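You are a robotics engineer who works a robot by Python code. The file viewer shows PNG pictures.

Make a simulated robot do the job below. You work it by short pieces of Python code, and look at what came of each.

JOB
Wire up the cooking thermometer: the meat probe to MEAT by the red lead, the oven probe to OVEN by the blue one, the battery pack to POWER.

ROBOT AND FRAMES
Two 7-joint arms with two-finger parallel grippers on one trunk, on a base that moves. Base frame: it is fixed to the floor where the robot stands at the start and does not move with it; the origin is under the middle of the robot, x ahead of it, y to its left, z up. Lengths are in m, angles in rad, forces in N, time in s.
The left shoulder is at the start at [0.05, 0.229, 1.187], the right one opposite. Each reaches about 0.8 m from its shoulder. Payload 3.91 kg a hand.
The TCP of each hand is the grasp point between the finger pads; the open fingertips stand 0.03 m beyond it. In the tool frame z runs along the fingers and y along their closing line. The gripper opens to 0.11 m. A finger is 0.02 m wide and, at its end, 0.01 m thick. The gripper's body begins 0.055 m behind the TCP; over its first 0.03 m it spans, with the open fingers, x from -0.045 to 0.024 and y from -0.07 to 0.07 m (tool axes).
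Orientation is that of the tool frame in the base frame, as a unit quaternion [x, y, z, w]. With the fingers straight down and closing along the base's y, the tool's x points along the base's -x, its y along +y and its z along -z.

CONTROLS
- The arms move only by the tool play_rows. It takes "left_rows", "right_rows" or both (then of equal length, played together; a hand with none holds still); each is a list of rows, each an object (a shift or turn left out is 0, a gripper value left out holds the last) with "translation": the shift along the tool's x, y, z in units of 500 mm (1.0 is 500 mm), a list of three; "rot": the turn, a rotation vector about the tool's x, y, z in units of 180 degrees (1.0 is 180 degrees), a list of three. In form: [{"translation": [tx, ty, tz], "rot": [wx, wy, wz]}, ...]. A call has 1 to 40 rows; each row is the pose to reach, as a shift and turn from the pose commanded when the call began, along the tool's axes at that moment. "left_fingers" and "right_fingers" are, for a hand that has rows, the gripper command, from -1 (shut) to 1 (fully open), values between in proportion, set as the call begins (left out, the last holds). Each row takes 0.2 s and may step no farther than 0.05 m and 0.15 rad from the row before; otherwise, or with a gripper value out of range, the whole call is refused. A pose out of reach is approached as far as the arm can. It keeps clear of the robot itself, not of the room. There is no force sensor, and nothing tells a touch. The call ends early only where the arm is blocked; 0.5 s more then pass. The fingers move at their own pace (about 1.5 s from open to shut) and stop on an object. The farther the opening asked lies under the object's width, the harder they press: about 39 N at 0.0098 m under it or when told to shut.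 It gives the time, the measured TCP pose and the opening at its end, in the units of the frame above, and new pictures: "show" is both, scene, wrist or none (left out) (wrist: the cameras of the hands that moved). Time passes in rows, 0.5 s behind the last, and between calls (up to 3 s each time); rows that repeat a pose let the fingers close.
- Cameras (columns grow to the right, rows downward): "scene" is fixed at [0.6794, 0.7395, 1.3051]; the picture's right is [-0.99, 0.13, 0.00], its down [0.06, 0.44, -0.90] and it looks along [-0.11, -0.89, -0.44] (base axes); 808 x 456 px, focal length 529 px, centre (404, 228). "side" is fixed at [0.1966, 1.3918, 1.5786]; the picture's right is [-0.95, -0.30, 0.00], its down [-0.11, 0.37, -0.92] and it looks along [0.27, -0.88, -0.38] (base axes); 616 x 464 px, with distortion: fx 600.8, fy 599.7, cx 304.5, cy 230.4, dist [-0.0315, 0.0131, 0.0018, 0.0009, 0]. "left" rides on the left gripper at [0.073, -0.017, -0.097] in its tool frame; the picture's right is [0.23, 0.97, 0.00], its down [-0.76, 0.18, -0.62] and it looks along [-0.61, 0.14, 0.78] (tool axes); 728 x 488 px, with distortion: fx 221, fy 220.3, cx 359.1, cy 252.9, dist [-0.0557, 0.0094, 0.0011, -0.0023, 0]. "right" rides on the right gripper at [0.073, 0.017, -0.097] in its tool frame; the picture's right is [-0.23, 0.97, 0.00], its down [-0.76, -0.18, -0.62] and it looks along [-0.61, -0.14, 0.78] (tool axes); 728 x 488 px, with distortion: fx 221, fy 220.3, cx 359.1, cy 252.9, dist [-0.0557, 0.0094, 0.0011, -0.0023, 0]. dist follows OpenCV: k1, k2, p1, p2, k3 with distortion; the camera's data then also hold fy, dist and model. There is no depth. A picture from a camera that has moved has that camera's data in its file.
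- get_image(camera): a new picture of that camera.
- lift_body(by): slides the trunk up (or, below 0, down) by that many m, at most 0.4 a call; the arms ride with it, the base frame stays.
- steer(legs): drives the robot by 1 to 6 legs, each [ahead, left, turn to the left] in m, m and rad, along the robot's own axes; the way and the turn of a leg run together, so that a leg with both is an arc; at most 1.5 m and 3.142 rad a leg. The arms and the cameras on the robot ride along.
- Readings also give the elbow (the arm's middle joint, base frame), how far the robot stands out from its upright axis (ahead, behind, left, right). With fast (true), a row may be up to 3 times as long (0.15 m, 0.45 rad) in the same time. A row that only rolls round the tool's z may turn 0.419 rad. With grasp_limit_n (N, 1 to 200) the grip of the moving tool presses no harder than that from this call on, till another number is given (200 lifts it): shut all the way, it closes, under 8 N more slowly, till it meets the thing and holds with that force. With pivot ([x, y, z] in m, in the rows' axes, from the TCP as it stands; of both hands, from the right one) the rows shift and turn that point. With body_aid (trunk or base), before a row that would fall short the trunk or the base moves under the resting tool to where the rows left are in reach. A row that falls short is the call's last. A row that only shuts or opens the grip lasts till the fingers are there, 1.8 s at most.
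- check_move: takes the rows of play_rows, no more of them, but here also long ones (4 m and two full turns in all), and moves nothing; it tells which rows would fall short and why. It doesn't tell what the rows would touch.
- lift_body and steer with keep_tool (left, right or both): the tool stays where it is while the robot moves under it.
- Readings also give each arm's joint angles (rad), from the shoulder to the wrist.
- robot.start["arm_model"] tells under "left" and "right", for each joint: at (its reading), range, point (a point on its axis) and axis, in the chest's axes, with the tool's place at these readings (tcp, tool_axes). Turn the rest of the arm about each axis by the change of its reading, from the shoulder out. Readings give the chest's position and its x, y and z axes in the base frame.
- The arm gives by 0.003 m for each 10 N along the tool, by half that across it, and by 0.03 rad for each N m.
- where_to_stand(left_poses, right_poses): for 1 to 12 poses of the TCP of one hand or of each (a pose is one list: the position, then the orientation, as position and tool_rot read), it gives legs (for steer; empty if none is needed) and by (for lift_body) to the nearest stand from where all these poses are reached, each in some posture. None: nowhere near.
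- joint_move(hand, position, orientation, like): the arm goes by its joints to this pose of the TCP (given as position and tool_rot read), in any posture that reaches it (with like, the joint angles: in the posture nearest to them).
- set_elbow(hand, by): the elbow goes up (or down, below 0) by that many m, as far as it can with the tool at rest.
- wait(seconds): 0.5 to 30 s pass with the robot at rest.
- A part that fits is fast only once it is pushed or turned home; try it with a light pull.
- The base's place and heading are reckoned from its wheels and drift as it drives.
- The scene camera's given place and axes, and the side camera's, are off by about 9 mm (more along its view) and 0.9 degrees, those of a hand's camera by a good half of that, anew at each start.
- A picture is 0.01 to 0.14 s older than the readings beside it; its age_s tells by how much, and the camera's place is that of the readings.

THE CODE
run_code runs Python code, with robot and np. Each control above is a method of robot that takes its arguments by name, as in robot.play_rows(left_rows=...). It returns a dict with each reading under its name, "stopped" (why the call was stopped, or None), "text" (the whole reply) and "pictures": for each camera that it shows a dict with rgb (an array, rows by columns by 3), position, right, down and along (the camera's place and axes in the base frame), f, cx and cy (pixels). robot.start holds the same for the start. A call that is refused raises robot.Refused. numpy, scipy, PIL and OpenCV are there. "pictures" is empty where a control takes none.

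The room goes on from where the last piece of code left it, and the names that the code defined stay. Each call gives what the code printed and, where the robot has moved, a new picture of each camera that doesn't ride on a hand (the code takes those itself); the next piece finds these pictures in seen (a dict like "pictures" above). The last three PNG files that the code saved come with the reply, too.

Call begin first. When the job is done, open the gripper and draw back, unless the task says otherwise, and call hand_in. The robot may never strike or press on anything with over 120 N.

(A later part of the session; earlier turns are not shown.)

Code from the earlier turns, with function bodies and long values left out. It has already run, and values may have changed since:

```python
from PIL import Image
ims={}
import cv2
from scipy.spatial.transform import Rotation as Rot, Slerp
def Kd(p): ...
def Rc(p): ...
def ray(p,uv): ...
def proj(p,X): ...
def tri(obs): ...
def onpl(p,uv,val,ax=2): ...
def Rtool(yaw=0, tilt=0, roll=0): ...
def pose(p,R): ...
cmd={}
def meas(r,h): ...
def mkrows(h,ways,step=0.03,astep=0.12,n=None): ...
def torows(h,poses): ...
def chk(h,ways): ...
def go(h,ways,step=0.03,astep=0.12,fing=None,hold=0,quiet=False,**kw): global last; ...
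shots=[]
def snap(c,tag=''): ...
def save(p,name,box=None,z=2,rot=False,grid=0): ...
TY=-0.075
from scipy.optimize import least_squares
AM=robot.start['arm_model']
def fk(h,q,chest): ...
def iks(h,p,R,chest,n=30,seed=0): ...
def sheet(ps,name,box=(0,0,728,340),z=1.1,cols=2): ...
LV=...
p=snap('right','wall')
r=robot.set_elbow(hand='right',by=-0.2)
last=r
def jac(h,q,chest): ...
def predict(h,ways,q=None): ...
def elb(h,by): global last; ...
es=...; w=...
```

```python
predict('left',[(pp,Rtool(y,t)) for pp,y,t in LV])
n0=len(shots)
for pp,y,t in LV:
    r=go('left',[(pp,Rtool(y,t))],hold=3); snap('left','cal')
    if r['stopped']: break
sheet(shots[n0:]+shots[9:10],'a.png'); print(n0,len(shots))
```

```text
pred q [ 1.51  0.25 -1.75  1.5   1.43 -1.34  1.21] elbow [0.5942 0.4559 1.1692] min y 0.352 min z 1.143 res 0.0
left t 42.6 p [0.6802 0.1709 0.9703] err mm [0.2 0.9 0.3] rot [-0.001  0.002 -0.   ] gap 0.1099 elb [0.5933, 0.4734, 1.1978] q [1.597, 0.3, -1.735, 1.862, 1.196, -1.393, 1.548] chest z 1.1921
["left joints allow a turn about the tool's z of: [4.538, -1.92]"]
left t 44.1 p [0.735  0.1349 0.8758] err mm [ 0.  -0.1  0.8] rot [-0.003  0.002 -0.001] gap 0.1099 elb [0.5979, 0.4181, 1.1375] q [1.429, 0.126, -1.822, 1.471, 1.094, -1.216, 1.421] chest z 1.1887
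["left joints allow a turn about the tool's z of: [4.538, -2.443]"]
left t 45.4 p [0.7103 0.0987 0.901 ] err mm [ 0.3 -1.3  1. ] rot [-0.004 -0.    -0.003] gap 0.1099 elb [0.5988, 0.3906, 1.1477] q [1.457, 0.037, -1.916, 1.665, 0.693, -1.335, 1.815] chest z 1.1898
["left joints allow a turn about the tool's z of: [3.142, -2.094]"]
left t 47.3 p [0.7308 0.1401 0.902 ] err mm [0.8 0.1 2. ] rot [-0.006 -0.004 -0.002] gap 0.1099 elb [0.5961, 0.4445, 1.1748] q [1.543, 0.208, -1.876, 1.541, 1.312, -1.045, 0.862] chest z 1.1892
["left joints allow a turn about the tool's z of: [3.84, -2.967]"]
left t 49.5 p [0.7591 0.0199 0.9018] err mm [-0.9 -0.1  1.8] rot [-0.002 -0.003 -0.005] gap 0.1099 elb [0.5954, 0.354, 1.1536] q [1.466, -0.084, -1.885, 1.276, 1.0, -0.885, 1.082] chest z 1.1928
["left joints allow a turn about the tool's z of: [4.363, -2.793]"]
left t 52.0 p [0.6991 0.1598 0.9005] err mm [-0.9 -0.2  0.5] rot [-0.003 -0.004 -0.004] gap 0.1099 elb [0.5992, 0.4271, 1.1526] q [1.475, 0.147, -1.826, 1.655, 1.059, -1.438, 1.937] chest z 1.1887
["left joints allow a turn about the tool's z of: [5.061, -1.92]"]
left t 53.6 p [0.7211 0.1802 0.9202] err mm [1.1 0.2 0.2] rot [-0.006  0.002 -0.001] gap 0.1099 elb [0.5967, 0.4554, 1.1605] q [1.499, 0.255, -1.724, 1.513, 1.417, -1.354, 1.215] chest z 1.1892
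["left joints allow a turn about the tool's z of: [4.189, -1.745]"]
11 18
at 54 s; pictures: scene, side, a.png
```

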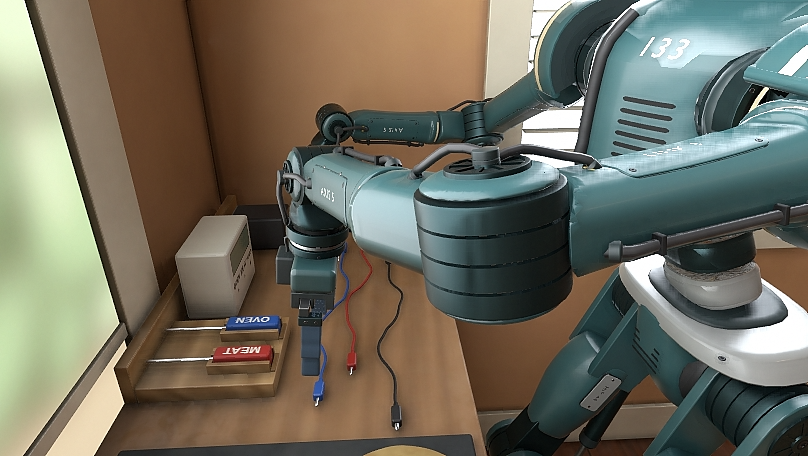

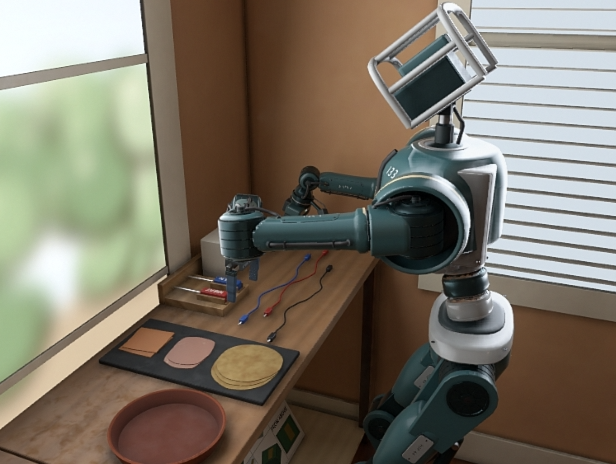

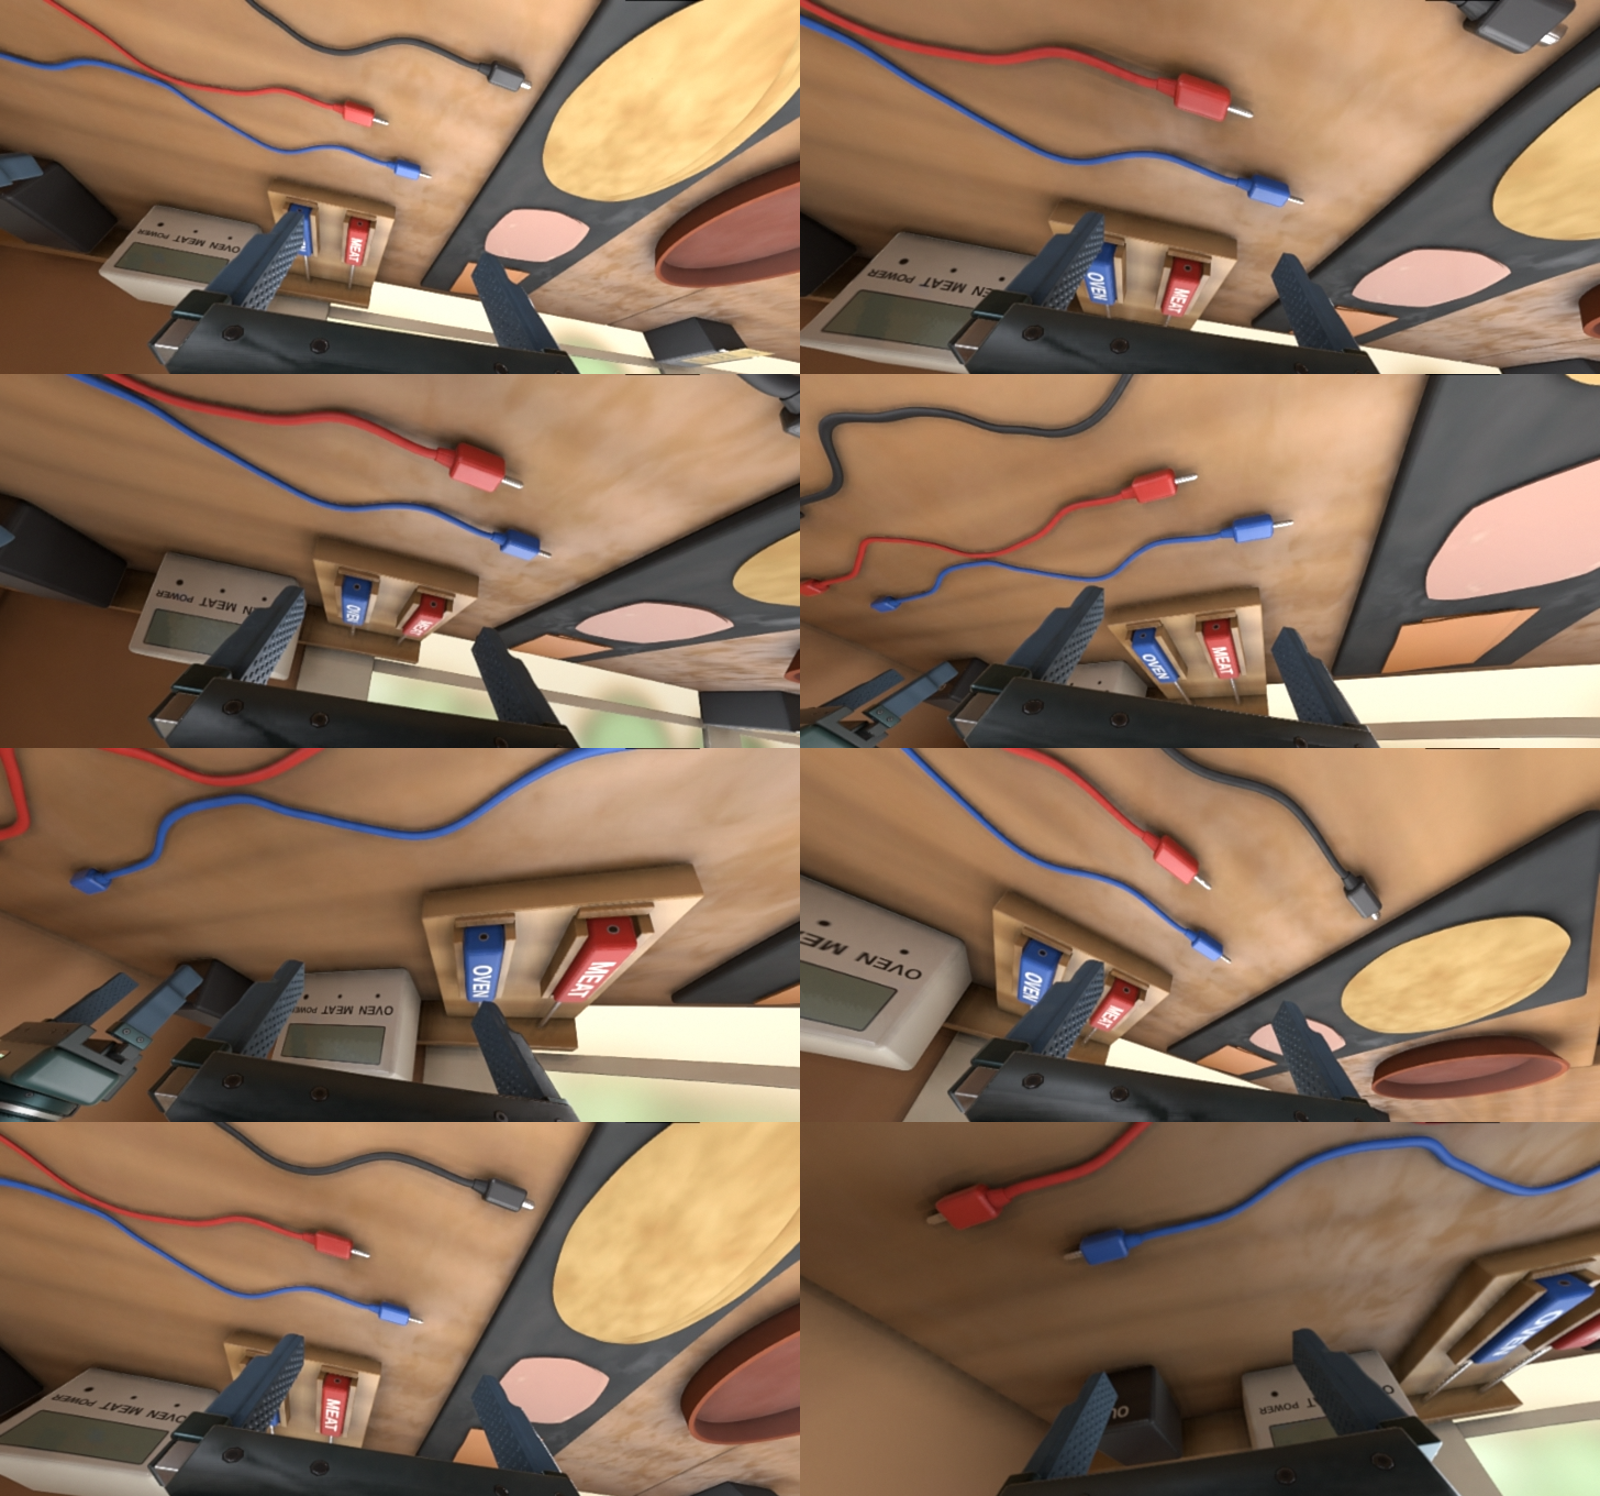

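```python
from scipy import ndimage as ndi
clk={0:dict(tO=(470,254),tM=(408,265),tP=(351,275),pO=(722,96),bat=(136,282)),
1:dict(tO=(1258,209),tM=(1205,220),tP=(1155,231),pO=(1476,94),bat=(964,252)),
2:dict(tO=(454,639),tM=(400,648),tP=(350,657),pO=(620,505)),
3:dict(tO=(1257,611),tM=(1213,635),tP=(1177,654),pO=(1382,395)),
4:dict(tO=(441,1022),tM=(399,1018),tP=(351,1014),bat=(113,951)),
5:dict(tO=(1157,1025),pO=(1268,966),pM=(1347,961),bat=(896,1023)),
6:dict(tO=(309,1429),pO=(376,1374),pM=(462,1357)),
7:dict(tO=(1250,1380),tM=(1215,1386),tP=(1182,1391),pO=(1344,1308),pM=(1415,1295)),
9:dict(tP=(1275,1393)),
11:dict(tP=(160,224),tM=(195,227),tO=(233,232),pM=(360,222)),
12:dict(tP=(903,260),tM=(953,270),tO=(1003,280),pM=(1188,268)),
13:dict(tP=(179,582),tM=(221,591),tO=(264,599),pO=(357,586),pM=(433,605)),
14:dict(pO=(1142,636),pM=(1217,626)),
15:dict(tM=(340,996),tO=(377,996),pO=(483,936),pM=(613,929)),
16:dict(tM=(824,923),tO=(904,952),pO=(1044,951),pM=(1127,989)),
17:dict(tP=(89,1389),tM=(132,1397),tO=(178,1406),pM=(338,1381))}
obs={i:{k:np.array([(u%800+.5)/1.1-.5,(v%374+.5)/1.1-.5]) for k,(u,v) in d.items()} for i,d in clk.items()}
obs[10]=dict(bat=np.array([727.5-767/2,487.5-491/2]),tO=np.array([727.5-216/2,487.5-533/2]),tM=np.array([727.5-319/2,487.5-515/2]))
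def rect(p,c,a,b,half=0.01,res=0.0002,half2=None):
    s=np.arange(-half,half+1e-9,res);t=s if half2 is None else np.arange(-half2,half2+1e-9,res)
    X=c+s[None,:,None]*a+t[:,None,None]*b
    uv=proj(p,X.reshape(-1,3)).reshape(len(t),len(s),2).astype(np.float32)
    return cv2.remap(p['rgb'].astype(np.float32),uv[...,0],uv[...,1],cv2.INTER_CUBIC)
def refine(p,uv,X,name,yaw=TY,srch=10):
    n=np.array([np.cos(yaw),np.sin(yaw),0]);a=np.array([np.sin(yaw),-np.cos(yaw),0]);b=np.array([0,0,-1.])
    o,v=ray(p,uv);c=o+v*((X-o)@n)/(v@n)
    im=rect(p,c,a,b,0.009);g=im[...,{'pO':2,'pM':0}.get(name,1)] if name[0]=='p' else im.mean(2)
    m=g.shape[0]//2;yy,xx=np.mgrid[-22:23,-22:23]*0.2;rr=np.hypot(xx,yy)
    r0=3.0 if name in('tP','bat') else 2.0
    if name=='bat': T=np.exp(-((rr-3.8)/0.9)**2)
    else: T=-1/(1+np.exp((rr-r0)/0.5))
    msk=(rr<=4.45);T=(T-T[msk].mean())*msk
    cc=ndi.correlate(g,T);w=cc[m-srch:m+srch+1,m-srch:m+srch+1];i,j=np.unravel_index(w.argmax(),w.shape);i+=m-srch;j+=m-srch
    di=(cc[i-1,j]-cc[i+1,j])/(2*(cc[i-1,j]-2*cc[i,j]+cc[i+1,j]));dj=(cc[i,j-1]-cc[i,j+1])/(2*(cc[i,j-1]-2*cc[i,j]+cc[i,j+1]))
    c2=c+a*(j+dj-m)*2e-4+b*(i+di-m)*2e-4
    return proj(p,c2)[0],rect(p,c2,a,b,0.009)
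names=['tO','tM','tP','pO','pM','bat']
P={k:tri([(shots[i],obs[i][k]) for i in obs if k in obs[i]])[0] for k in names};print(P)
big=np.zeros((6*91,16*91,3),np.uint8)
for a_,k in enumerate(names):
    for b_,i in enumerate([i for i in obs if k in obs[i]]):
        obs[i][k],im=refine(shots[i],obs[i][k],P[k],k); big[a_*91:a_*91+91,b_*91:b_*91+91]=np.clip(im*(2.5 if k=='bat' else 1),0,255)
Image.fromarray(big).save('a.png')
```

```text
{'tO': array([ 0.8549, -0.0443,  0.8342]), 'tM': array([ 0.851 , -0.0907,  0.8341]), 'tP': array([ 0.8482, -0.1372,  0.8331]), 'pO': array([0.7788, 0.0649, 0.8367]), 'pM': array([0.7849, 0.1336, 0.8377]), 'bat': array([ 0.7887, -0.2889,  0.8352])}
at 54 s; pictures: a.png
```

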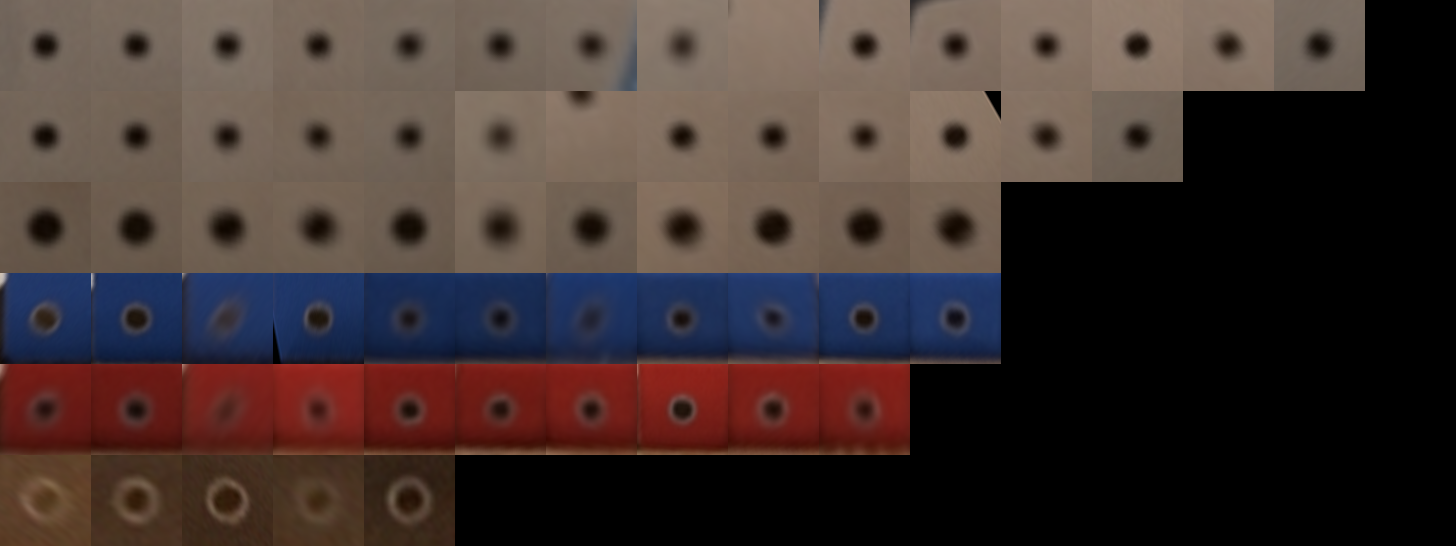

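```python
obs[11].pop('tO');obs[11].pop('tM')
# nominal mount from given camera data
HE0={}
for h in cmd:
    ts=[];Rs=[]
    for s in shots:
        if s['cam']==h:
            p_,R_=s['meas'];ts.append(R_.T@(s['position']-p_));Rs.append(Rot.from_matrix(R_.T@Rc(s)))
    HE0[h]=(np.mean(ts,0),Rot.concatenate(Rs).mean().as_matrix());print(h,HE0[h][0],np.std(ts,0))
def mkcam(s,p_,R_,he):
    Rw=R_@he[1];d={k:s[k] for k in('rgb','f','cx','cy','fy','dist')}
    d.update(position=p_+R_@he[0],right=Rw[:,0],down=Rw[:,1],along=Rw[:,2],tool=(p_,R_));return d
rv=lambda v:Rot.from_rotvec(v).as_matrix()
C0=np.array([0.75,0,0.9])
def BA(obs,names,P):
    ids=list(obs)
    def unpack(x):
        he={h:(HE0[h][0]+x[6*i:6*i+3],rv(x[6*i+3:6*i+6])@HE0[h][1]) for i,h in enumerate(['left','right'])}
        off={h:x[12+6*i:18+6*i] for i,h in enumerate(['left','right'])}
        Q={k:x[24+3*i:27+3*i] for i,k in enumerate(names)}
        return he,off,Q,x[24+3*len(names):].reshape(-1,6)
    def f(x,show=False):
        he,off,Q,dl=unpack(x);r=[x[0:3]/.004,x[3:6]/.008,x[6:9]/.004,x[9:12]/.008];e2=[]
        for i,d in zip(ids,dl):
            s=shots[i];h=s['cam'];pc,Rc_=s['cmd'];o=off[h]
            p_=C0+rv(o[3:])@(pc-C0)+o[:3]+d[:3];R_=rv(d[3:])@rv(o[3:])@Rc_
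            r+=[d[:3]/.0004,d[3:]/.0015,(p_-s['meas'][0])/.0007,Rot.from_matrix(R_@s['meas'][1].T).as_rotvec()/.002]
            c=mkcam(s,p_,R_,he[h]);ks=list(obs[i])
            e=proj(c,[Q[k] for k in ks])-np.array([obs[i][k] for k in ks]);r.append(e.ravel()/.2)
            if show: print(i,h,np.round(d[:3]*1e3,2),np.round(d[3:]*1e3,1),'px',np.abs(e).max().round(2)); s['ba']=c
        return np.concatenate(r)
    x0=np.r_[np.zeros(24),np.concatenate([P[k] for k in names]),np.zeros(6*len(ids))]
    s=least_squares(f,x0,x_scale=1e-3,loss='soft_l1',f_scale=2,max_nfev=15);f(s.x,True)
    sd=np.sqrt(np.diag(np.linalg.inv(s.jac.T@s.jac)));print('he',s.x[:12],'\nsd',sd[:12],'\noff',s.x[12:24],'\nsdP',sd[24:24+3*len(names)])
    return unpack(s.x)[:3]
HE,OFF,P=BA(obs,names,P);print(P)
```

```text
left [ 0.0734 -0.017  -0.096 ] [0.0007 0.0006 0.0006]
right [ 0.0734  0.0165 -0.0975] [0.0009 0.0008 0.0009]
0 right [-0.08 -0.42 -0.63] [-1.4  0.2  0.2] px 0.75
1 right [ 0.15 -0.38 -0.02] [ 2.   0.1 -0.9] px 0.42
2 right [0.18 0.61 0.11] [ 0.2 -0.3  0.5] px 0.09
3 right [-0.94  0.15 -0.  ] [ 0.3  0.5 -0.2] px 0.16
4 right [-0.11  0.19 -0.04] [ 1.2 -0.2 -0.4] px 0.46
5 right [-0.7   0.25  0.08] [ 0.9  0.1 -0.1] px 0.23
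6 right [-0.18  0.51 -0.12] [-0.   0.1  0.6] px 0.27
7 right [ 1.52 -0.19  0.1 ] [ 0.  -0.6 -0.2] px 0.26
9 right [-0.1  -0.42  0.43] [-0.1 -0.3  0. ] px 0.08
11 left [ 0.17  0.43 -0.62] [0.3 0.4 0.6] px 0.2
12 left [ 0.37 -0.1  -0.34] [-0.2  0.2  0.4] px 0.14
13 left [ 0.26 -0.22  0.21] [ 0.   0.  -0.4] px 0.12
14 left [-0.05 -0.45  0.36] [-0.5 -0.2 -0.3] px 0.19
15 left [-0.63  1.53  0.68] [ 0.4 -0.2 -0.1] px 0.26
16 left [-0.97 -0.63  0.16] [-0.7 -0.4 -1.3] px 0.11
17 left [ 0.72  0.08 -0.28] [-0.8 -0.   1. ] px 0.46
10 right [ 0.43 -0.17  0.03] [-1.  -0.   0.5] px 0.8
he [ 0.0033 -0.0006 -0.0042  0.0006  0.0004 -0.0014 -0.0016  0.0002  0.0018  0.0003 -0.0007  0.0026] 
sd [0.0007 0.0006 0.0008 0.0017 0.0023 0.0017 0.0006 0.0006 0.0008 0.0015 0.0024 0.0015] 
off [-0.0003 -0.      0.0012 -0.002  -0.0003 -0.0002 -0.0003  0.0005 -0.0003  0.0023 -0.0001  0.0006] 
sdP [0.0005 0.0006 0.0008 0.0005 0.0006 0.0008 0.0005 0.0006 0.0008 0.0005 0.0006 0.0008 0.0006 0.0006 0.0009 0.0007 0.0007 0.0009]
{'tO': array([ 0.8544, -0.0456,  0.8351]), 'tM': array([ 0.8507, -0.0914,  0.835 ]), 'tP': array([ 0.8467, -0.1371,  0.835 ]), 'pO': array([0.7803, 0.0643, 0.8358]), 'pM': array([0.7865, 0.1336, 0.8358]), 'bat': array([ 0.79  , -0.2882,  0.8349])}
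at 54 s; pictures: none, as the robot has not moved
```

```python
TY=-0.085
def cam(s,mode='mix'):
    if 'ba' in s: return s['ba']
    h=s['cam'];pc,Rc_=s['cmd'];o=OFF[h];p_=C0+rv(o[3:])@(pc-C0)+o[:3];R_=rv(o[3:])@Rc_
    pm,Rm=s['meas'];w=0.5
    p_=p_*(1-w)+pm*w;R_=rv(w*Rot.from_matrix(Rm@R_.T).as_rotvec())@R_
    return mkcam(s,p_,R_,HE[h])
from PIL import ImageDraw
def crops(items,name,half=40,z=6,cols=3,marks=None,gain=1,grid=10):
    W=2*half*z;big=Image.new('RGB',(W*min(cols,len(items)),W*(-(-len(items)//cols))))
    for n,(s,c) in enumerate(items):
        uv=proj(cam(s) if 'cmd' in s else s,c)[0] if len(c)==3 else c
        u0,v0=int(round(uv[0]))-half,int(round(uv[1]))-half
        a=s['rgb'] if gain==1 else np.clip(255*(s['rgb']/255.)**(1/gain),0,255).astype(np.uint8)
        im=Image.fromarray(a).crop((u0,v0,u0+2*half,v0+2*half)).resize((W,W),Image.BICUBIC);d=ImageDraw.Draw(im)
        for u in range(-(-u0//grid)*grid,u0+2*half,grid):
            x=(u-u0+.5)*z;d.line([(x,0),(x,6)],fill=(255,255,0));d.text((x+2,6),str(u),fill=(255,255,0))
        for v in range(-(-v0//grid)*grid,v0+2*half,grid):
            y=(v-v0+.5)*z;d.line([(0,y),(6,y)],fill=(255,255,0));d.text((8,y-5),str(v),fill=(255,255,0))
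        d.text((W-110,W-14),f"#{s.get('id')} o=({u0},{v0})",fill=(255,255,255))
        if marks is not None:
            for m in (marks[n] if isinstance(marks,dict) else marks):
                if np.ndim(m)==2:
                    q=(proj(cam(s),m)-[u0,v0]+.5)*z;d.line([tuple(a) for a in q],fill=(0,255,0))
                else:
                    q=((proj(cam(s),m)[0] if len(m)==3 else np.array(m))-[u0,v0]+.5)*z;d.ellipse([q[0]-2,q[1]-2,q[0]+2,q[1]+2],fill=(0,255,0))
        big.paste(im,(W*(n%cols),W*(n//cols)));print('crop',n,'shot',s.get('id'),'origin',u0,v0)
    big.save(name)
X=tri([(cam(shots[12]),np.array([402,97])/1.1),(cam(shots[14]),np.array([354,112])/1.1),(cam(shots[6]),np.array([417,62])/1.1)]);print(X)
crops([(shots[i],X[0]+[0,0.005,0]) for i in [12,13,14,16,17,6]],'a.png',half=50,z=5)
```

```text
(array([0.679 , 0.125 , 0.8077]), [array([-0.7,  0.2]), array([ 0. , -0.4]), array([ 0.5, -0.1])])
crop 0 shot 12 origin 324 40
crop 1 shot 13 origin 392 39
crop 2 shot 14 origin 278 49
crop 3 shot 16 origin 298 57
crop 4 shot 17 origin 259 62
crop 5 shot 6 origin 339 3
at 54 s; pictures: a.png
```

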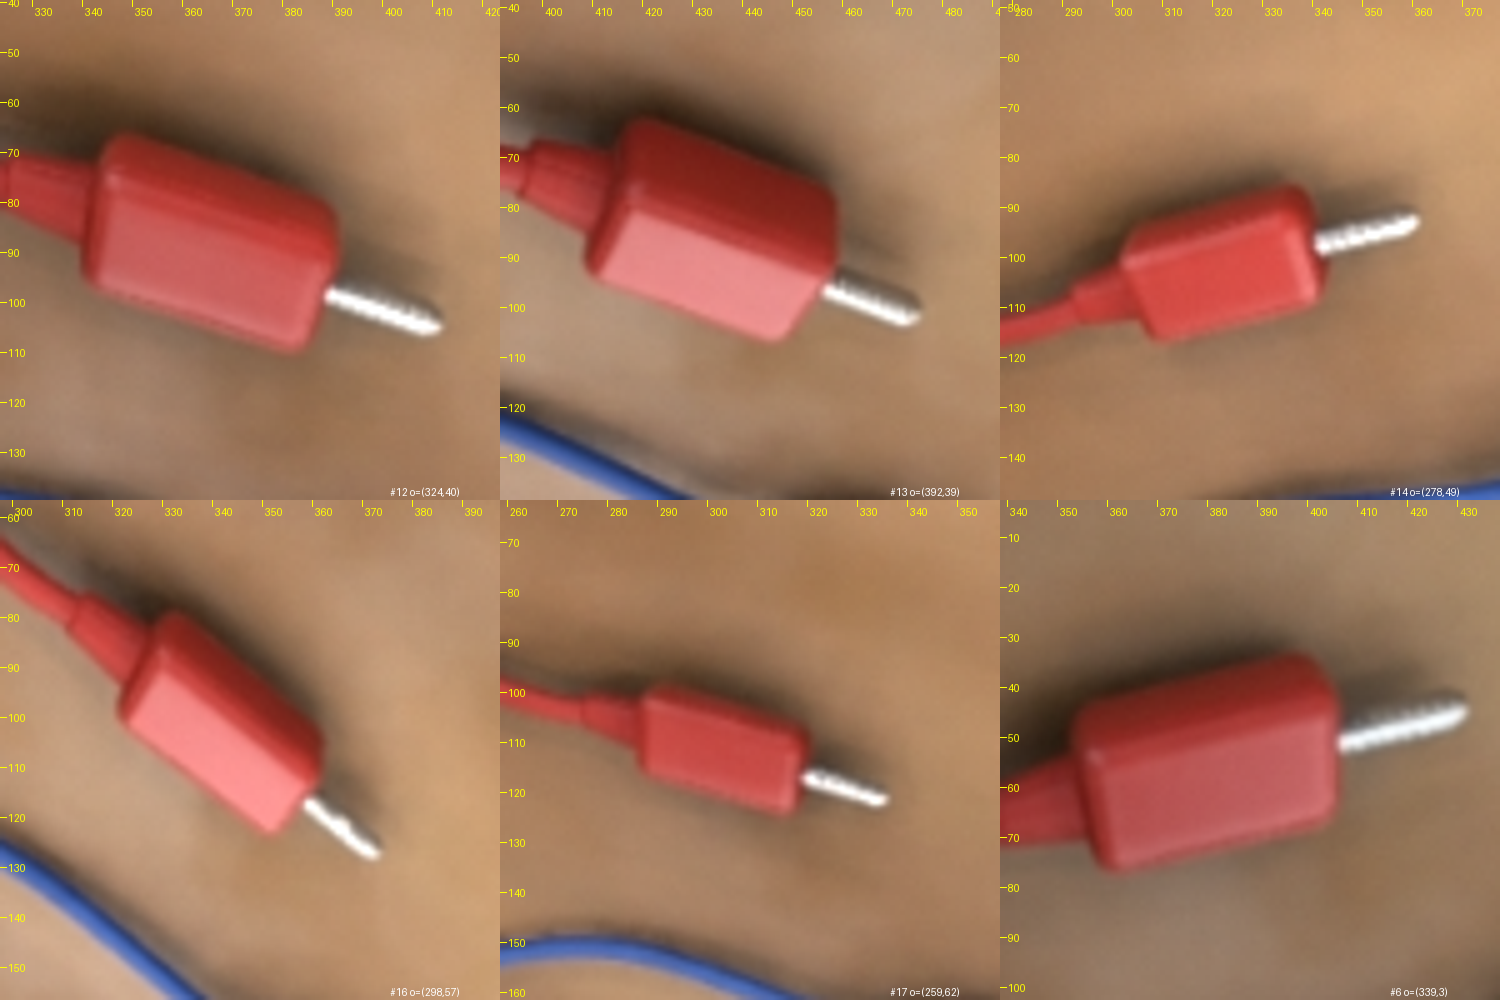

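```python
def rays(p,uv):
    K,d=Kd(p);x=cv2.undistortPointsIter(np.array(uv,float).reshape(-1,1,2),K,d,None,None,(3,50,1e-9)).reshape(-1,2)
    v=np.c_[x,np.ones(len(x))]@Rc(p).T;return np.array(p['position']),v/np.linalg.norm(v,axis=1)[:,None]
def score(rgb,col):
    a=rgb.astype(np.float32)+4
    if col=='red': return np.log(a[...,0]/a[...,1])-0.5*np.log(a[...,1]/a[...,2])*1.6-0.42
    if col=='blue': return np.log(a[...,2]/a[...,0])-0.1
    if col=='black': return 0.33-np.log(a[...,0]/a[...,2])
def contour(s,c,col,rad=0.022,up=4):
    C=cam(s);uv=proj(C,c)[0];half=int(rad/np.linalg.norm(c-C['position'])*221*1.9)+3
    u0,v0=max(0,int(uv[0])-half),max(0,int(uv[1])-half);sc=score(s['rgb'][v0:int(uv[1])+half,u0:int(uv[0])+half],col)
    sc=cv2.resize(cv2.GaussianBlur(sc,(0,0),.5),None,fx=up,fy=up,interpolation=cv2.INTER_CUBIC);m=(sc>0).astype(np.uint8)
    cs,_=cv2.findContours(m,cv2.RETR_EXTERNAL,cv2.CHAIN_APPROX_NONE)
    ctr=(float((uv[0]-u0)*up),float((uv[1]-v0)*up));k=max(cs,key=lambda k:cv2.pointPolygonTest(k,ctr,True))
    return (k[::up*2,0]+.5)/up-.5+[u0,v0]
def raysdf(o,v,c,R_,hs,r):
    t0=v@(c-o);t=t0[:,None]+np.linspace(-.018,.018,73);X=(o+t[...,None]*v[:,None]-c)@R_
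    q=np.abs(X)-(hs-r);d=np.linalg.norm(np.maximum(q,0),axis=2)+np.minimum(q.max(2),0)-r
    i=d.argmin(1);n=np.arange(len(v));return d[n,i],X[n,i]
def fitplug(ss,c,yaw,col,hs=None,r=0.002,z=None,verbose=True):
    data=[(cam(s),contour(s,c,col)) for s in ss];data=[rays(C,k)+(k,) for C,k in data]
    free=hs is None;x=np.r_[c,yaw,(0.013,0.008,0.006) if free else hs]
    if z is not None: x[2]=z
    for it in range(3):
        R_=rv([0,0,x[3]]);sel=[]
        for o,v,k in data:
            d,X=raysdf(o,v,x[:3],R_,x[4:7],r)
            # drop rays that pass near the boot or pin
            ok=np.abs(d)<(0.004,0.002,0.0012)[it]
            for a,rad in [(-x[4]-0.002,0.0052),(-x[4]-0.006,0.0052),(x[4]+0.002,0.003)]:
                w=x[:3]+R_[:,0]*a-o;ok&=np.linalg.norm(w-(v@w)[:,None]*v,axis=1)>rad
            sel.append(ok)
        def f(y):
            R_=rv([0,0,y[3]]);e=[raysdf(o,v[m],y[:3],R_,y[4:7],r)[0]/3e-4 for (o,v,k),m in zip(data,sel)]
            if not free: e.append((y[4:7]-hs)/5e-5)
            if z is not None: e.append([(y[2]-z)/2e-5])
            return np.concatenate(e)
        s=least_squares(f,x,x_scale=[1e-3]*3+[.05]+[1e-3]*3,loss='soft_l1',diff_step=None);x=s.x
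    if verbose: print(col,'c',x[:3],'yaw',x[3].round(3),'size mm',np.round(2e3*x[4:],1),'rms mm',(np.sqrt(np.mean(s.fun**2))*.3).round(2),[m.sum() for m in sel])
    return x,{n:list(k[m]) for n,((o,v,k),m) in enumerate(zip(data,sel))}
ss=[shots[i] for i in [12,13,14,16,17,6]]
xr,mk=fitplug(ss,X[0],1.5,'red')
tips=[(442,329),(420,318),(419,221),(380,356),(388,301),(467,210)];org=[(324,40),(392,39),(278,49),(298,57),(259,62),(339,3)]
tp=tri([(cam(s),np.array(t)/5-.5+o) for s,t,o in zip(ss,tips,org)]);print(tp, tp[0]-xr[:3])
crops([(s,X[0]+[0,0.005,0]) for s in ss],'a.png',half=50,z=5,marks=mk)
```

```text
red c [0.6797 0.1254 0.8053] yaw 1.459 size mm [26.  12.6 11.3] rms mm 0.25 [np.int64(55), np.int64(53), np.int64(43), np.int64(42), np.int64(37), np.int64(59)]
(array([0.6828, 0.1525, 0.8066]), [array([-0. , -0.2]), array([-0.6,  0.2]), array([ 0.5, -0.7]), array([-0.3,  0.4]), array([-0.1, -0.6]), array([0.2, 0.6])]) [0.003  0.0272 0.0013]
crop 0 shot 12 origin 324 40
crop 1 shot 13 origin 392 39
crop 2 shot 14 origin 278 49
crop 3 shot 16 origin 298 57
crop 4 shot 17 origin 259 62
crop 5 shot 6 origin 339 3
at 54 s; pictures: a.png
```

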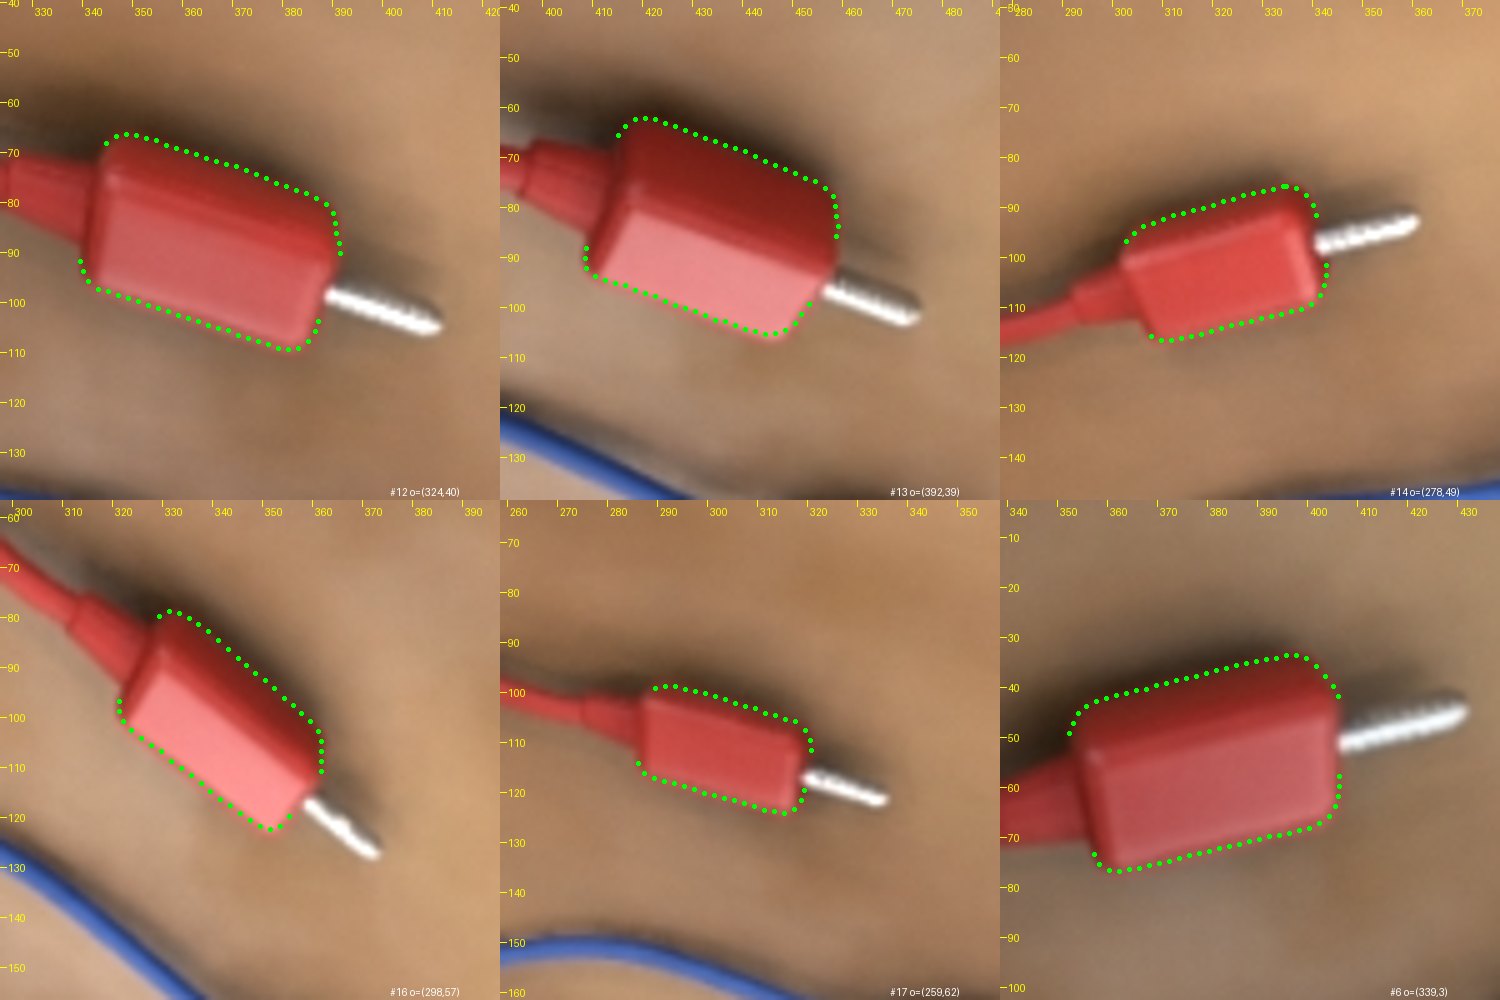

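```python
HS=np.array([0.013,0.0065,0.0055])
xb,_=fitplug([shots[i] for i in [12,13,14,16,17,6]],np.array([0.724,0.183,0.8055]),1.5,'blue')
xrR,m1=fitplug([shots[i] for i in [9,7,3]],onpl(cam(shots[9]),(168/1.1,85/1.1),0.807),-1.65,'red',HS,z=0.8055)
xbR,_=fitplug([shots[i] for i in [9,2,3]],onpl(cam(shots[9]),(304/1.1,124/1.1),0.807),-1.65,'blue',HS,z=0.8055)
xk,m2=fitplug([shots[i] for i in [11,16,17]],onpl(cam(shots[17]),(506/1.1,72/1.1),0.807),1.5,'black',z=0.806)
def toolcam(h,s): return mkcam(s,np.zeros(3),np.eye(3),HE[h])
crops([(shots[0],(272,240)),(shots[0],(462,205)),(shots[12],(262,208)),(shots[12],(446,245))],'a.png',half=35,z=8,cols=2)
crops([(shots[i],xk[:3]) for i in [11,16,17]],'b.png',half=40,z=6,marks=m2)
```

```text
blue c [0.7257 0.178  0.8059] yaw 1.45 size mm [25.9 12.4 12.3] rms mm 0.26 [np.int64(39), np.int64(35), np.int64(42), np.int64(29), np.int64(30), np.int64(50)]
red c [ 0.6362 -0.2812  0.8055] yaw -1.682 size mm [26.1 12.7 11.2] rms mm 0.26 [np.int64(53), np.int64(29), np.int64(25)]
blue c [ 0.6782 -0.2278  0.8058] yaw -1.691 size mm [26.1 12.8 11.6] rms mm 0.55 [np.int64(44), np.int64(53), np.int64(26)]
black c [0.6307 0.2383 0.806 ] yaw 1.487 size mm [25.2 12.2 10.6] rms mm 0.42 [np.int64(33), np.int64(33), np.int64(37)]
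crop 0 shot 0 origin 237 205
crop 1 shot 0 origin 427 170
crop 2 shot 12 origin 227 173
crop 3 shot 12 origin 411 210
crop 0 shot 11 origin 421 30
crop 1 shot 16 origin 471 97
crop 2 shot 17 origin 420 27
at 54 s; pictures: a.png, b.png
```

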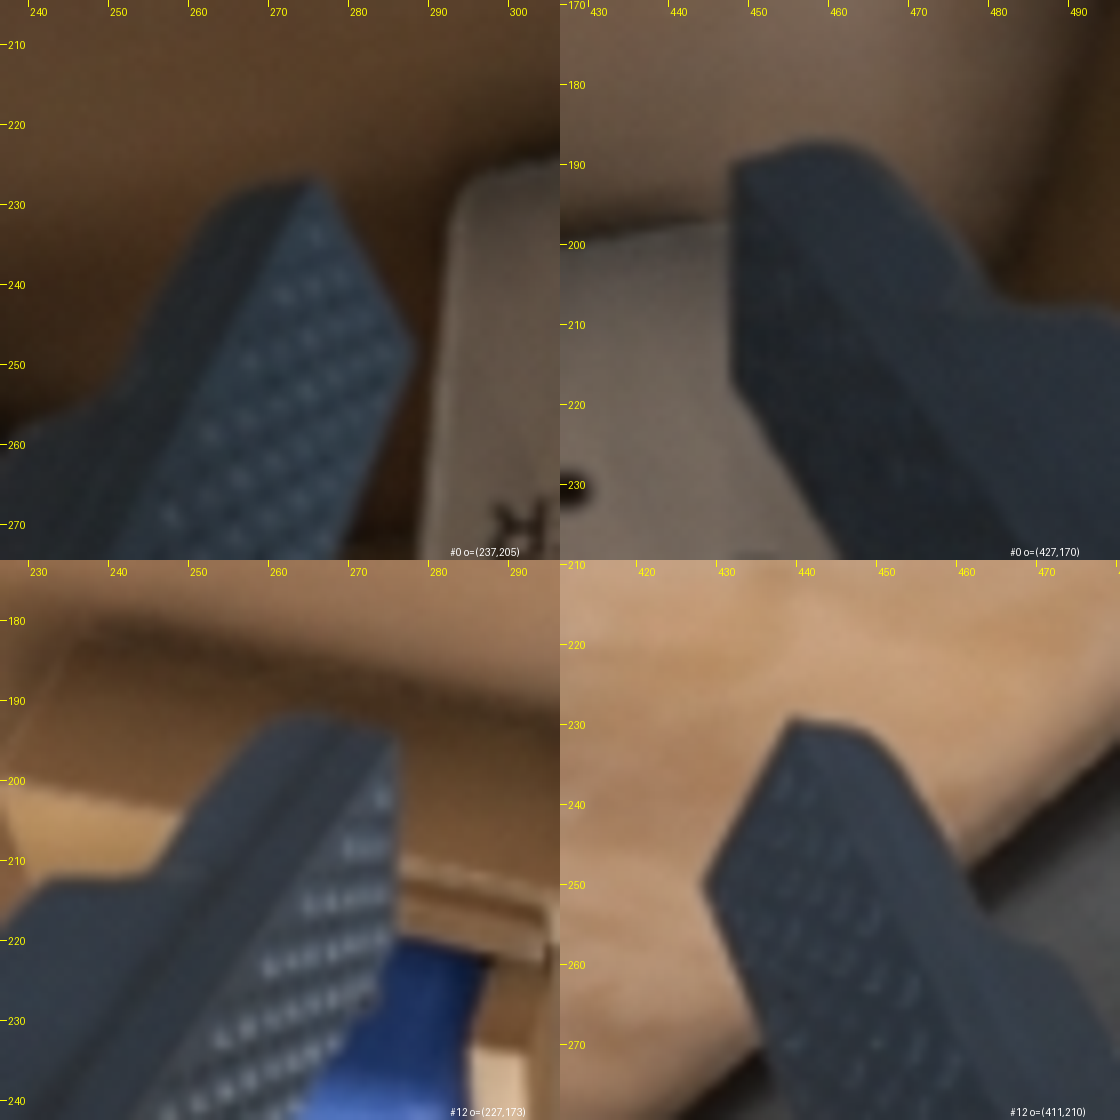

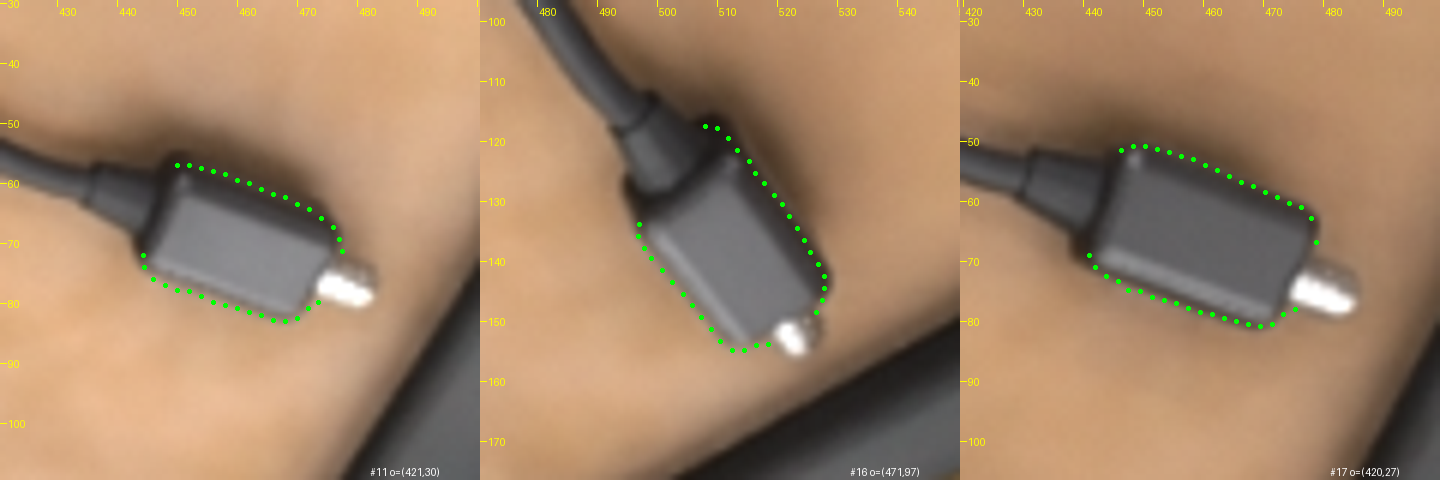

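```python
for h,s,pts in [('right',shots[0],[((276.3,226.3),-1),((288.7,248.3),-1),((447.7,189.8),1),((447.8,217.5),1)]),('left',shots[12],[((276.5,194.2),-1),((275.8,221),-1),((439.2,229),1),((428,250),1)])]:
    C=toolcam(h,s)
    for uv,sg in pts: print(h,onpl(C,uv,sg*0.055,1), 'at z=.03',onpl(C,uv,0.03,2))
TILT=0.32
def grasp_pose(c,yaw,tilt=TILT,back=0.001,clear=0.0012):
    R_=Rtool(yaw,tilt);d=np.array([np.cos(yaw),np.sin(yaw),0])
    # tip centre height so that lowest finger corner clears the table; finger centre line crosses plug axis at 'back' behind its middle
    zt=0.800+clear+0.01*np.sin(tilt)
    g=np.array(c)-d*back; g[2]=0.8055+0.002
    tip=g+R_[:,2]*((zt-g[2])/R_[2,2])
    return tip-R_[:,2]*0.03,R_
gp,gR=grasp_pose(xr[:3],xr[3]);print(gp)
w=[(gp+[0,0,0.06],gR),(gp,gR)]
predict('left',w);print(chk('left',w))
```

```text
right [ 0.009  -0.055   0.0301] at z=.03 [ 0.009 -0.055  0.03 ]
right [-0.0105 -0.055   0.0306] at z=.03 [-0.0101 -0.0547  0.03  ]
right [0.0117 0.055  0.0251] at z=.03 [0.0092 0.0565 0.03  ]
right [-0.0067  0.055   0.0245] at z=.03 [-0.0103  0.0567  0.03  ]
left [ 0.0094 -0.055   0.0308] at z=.03 [ 0.0098 -0.0548  0.03  ]
left [-0.01   -0.055   0.0298] at z=.03 [-0.0102 -0.0551  0.03  ]
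left [0.0105 0.055  0.0281] at z=.03 [0.0095 0.0561 0.03  ]
left [-0.0083  0.055   0.028 ] at z=.03 [-0.0097  0.0561  0.03  ]
[0.6787 0.116  0.8328]
pred q [ 1.3  -0.17 -1.82  1.09  1.31 -1.57  2.79] elbow [0.5803 0.3281 1.104 ] min y 0.328 min z 1.104 res 0.0
every row is in reach
at 54 s; pictures: scene, side
```

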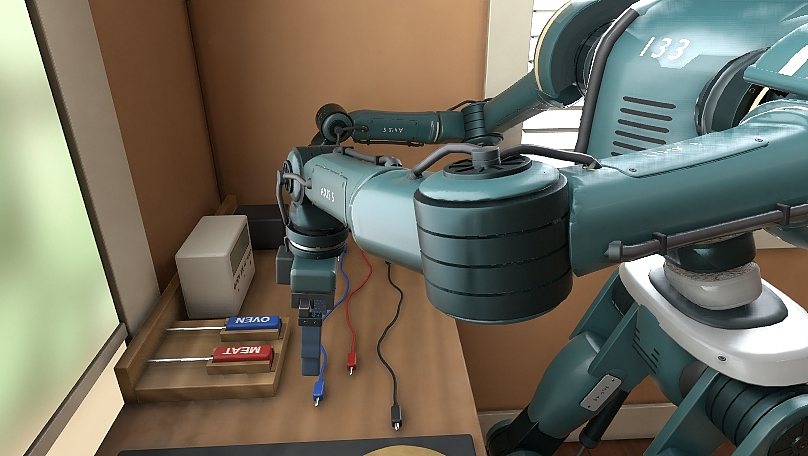

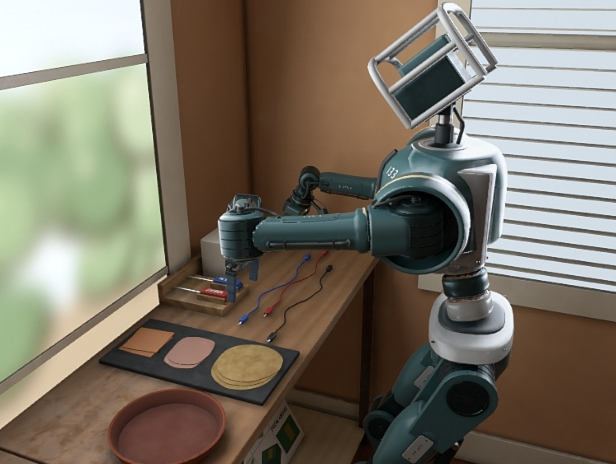

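```python
def tocmd(h,p,R_):
    o=OFF[h];Ro=rv(o[3:]);return C0+Ro.T@(np.array(p)-o[:3]-C0),Ro.T@R_
def mv(h,ways,**kw): return go(h,[tocmd(h,p,R_) for p,R_ in ways],**kw)
def G(w): return w/0.11*2-1
mv('left',[(gp+[0,0,0.06],gR)],fing=G(0.032))
mv('left',[(gp+[0,0,0.02],gR)],hold=3)
s=snap('left');x,mk=fitplug([s],xr[:3],xr[3],'red',HS,z=0.8055)
crops([(s,x[:3])],'a.png',half=60,z=7,marks=mk)
```

```text
left t 56.6 p [0.6792 0.1157 0.8927] err mm [ 0.3 -0.3  0.8] rot [-0.001  0.     0.002] gap 0.0319 elb [0.5894, 0.34, 1.1346] q [1.391, -0.131, -1.733, 1.196, 1.351, -1.682, 2.817] chest z 1.1896
["left joints allow a turn about the tool's z of: [5.76, -0.175]"]
left t 57.6 p [0.6781 0.1163 0.8532] err mm [-0.8  0.2  1.3] rot [ 0.001 -0.001 -0.002] gap 0.0319 elb [0.5813, 0.333, 1.114] q [1.319, -0.155, -1.787, 1.124, 1.309, -1.611, 2.796] chest z 1.1929
["left joints allow a turn about the tool's z of: [5.76, -0.175]"]
red c [0.6783 0.1261 0.8055] yaw 1.467 size mm [26.  12.2 11. ] rms mm 0.39 [np.int64(36)]
crop 0 shot 18 origin 302 145
at 58 s; pictures: scene, side, a.png
```

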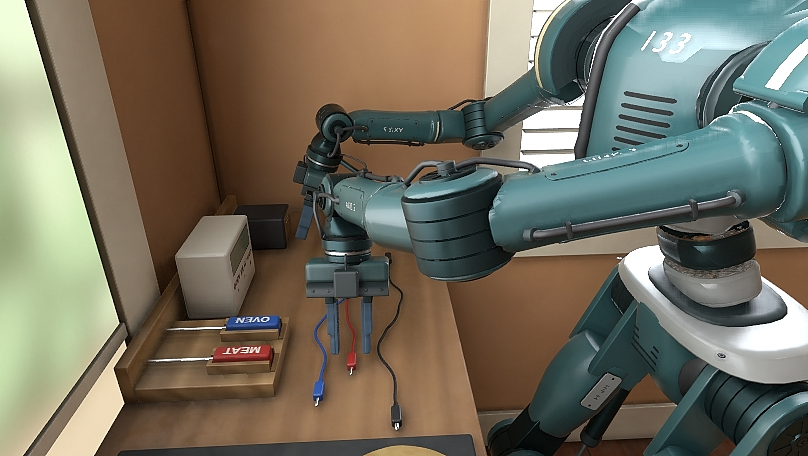

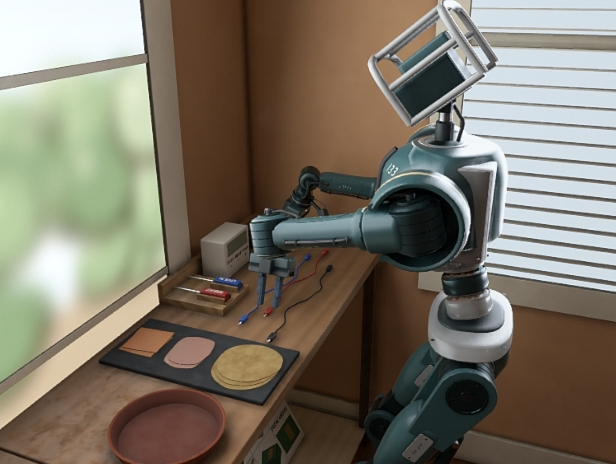

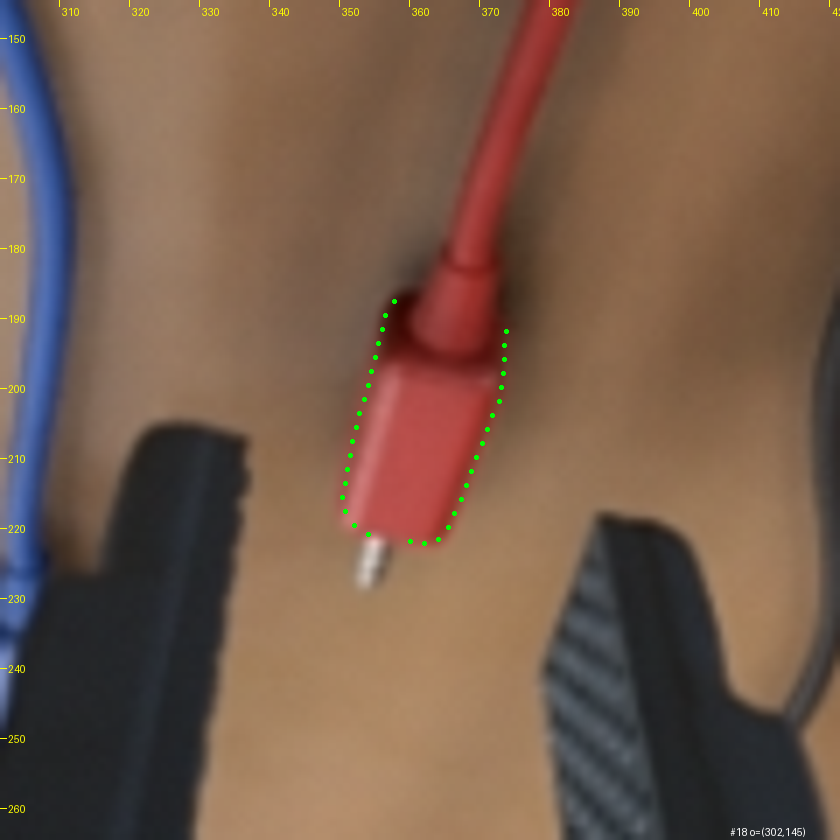

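```python
gp,gR=grasp_pose((xr[:3]+x[:3])/2,1.463)
mv('left',[(gp,gR)],step=0.007,hold=3)
s1=snap('left')
mv('left',[(gp,gR)],fing=-1,hold=4)
s2=snap('left')
mv('left',[(gp+[0,0,0.035],gR)],step=0.01,hold=2)
s3=snap('left')
crops([(s,(355,225)) for s in (s1,s2,s3)],'a.png',half=45,z=6)
```

```text
left t 58.9 p [0.6782 0.1181 0.8335] err mm [-0.   1.6  1.6] rot [-0.     0.002  0.005] gap 0.0319 elb [0.5794, 0.3286, 1.1034] q [1.281, -0.166, -1.803, 1.082, 1.285, -1.581, 2.789] chest z 1.1929
["left joints allow a turn about the tool's z of: [5.76, -0.175]"]
left t 60.5 p [0.6781 0.1181 0.8334] err mm [-0.1  1.6  1.5] rot [-0.     0.002  0.005] gap 0.0116 elb [0.5794, 0.3286, 1.1034] q [1.281, -0.166, -1.803, 1.082, 1.283, -1.581, 2.791] chest z 1.1929
["left joints allow a turn about the tool's z of: [5.76, -0.175]"]
left t 61.8 p [0.6789 0.1179 0.8675] err mm [0.7 1.4 0.6] rot [-0.     0.002  0.005] gap 0.0116 elb [0.5876, 0.3373, 1.1207] q [1.337, -0.141, -1.752, 1.155, 1.311, -1.648, 2.81] chest z 1.1929
["left joints allow a turn about the tool's z of: [5.76, -0.175]"]
crop 0 shot 19 origin 310 180
crop 1 shot 20 origin 310 180
crop 2 shot 21 origin 310 180
at 62 s; pictures: scene, side, a.png
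```

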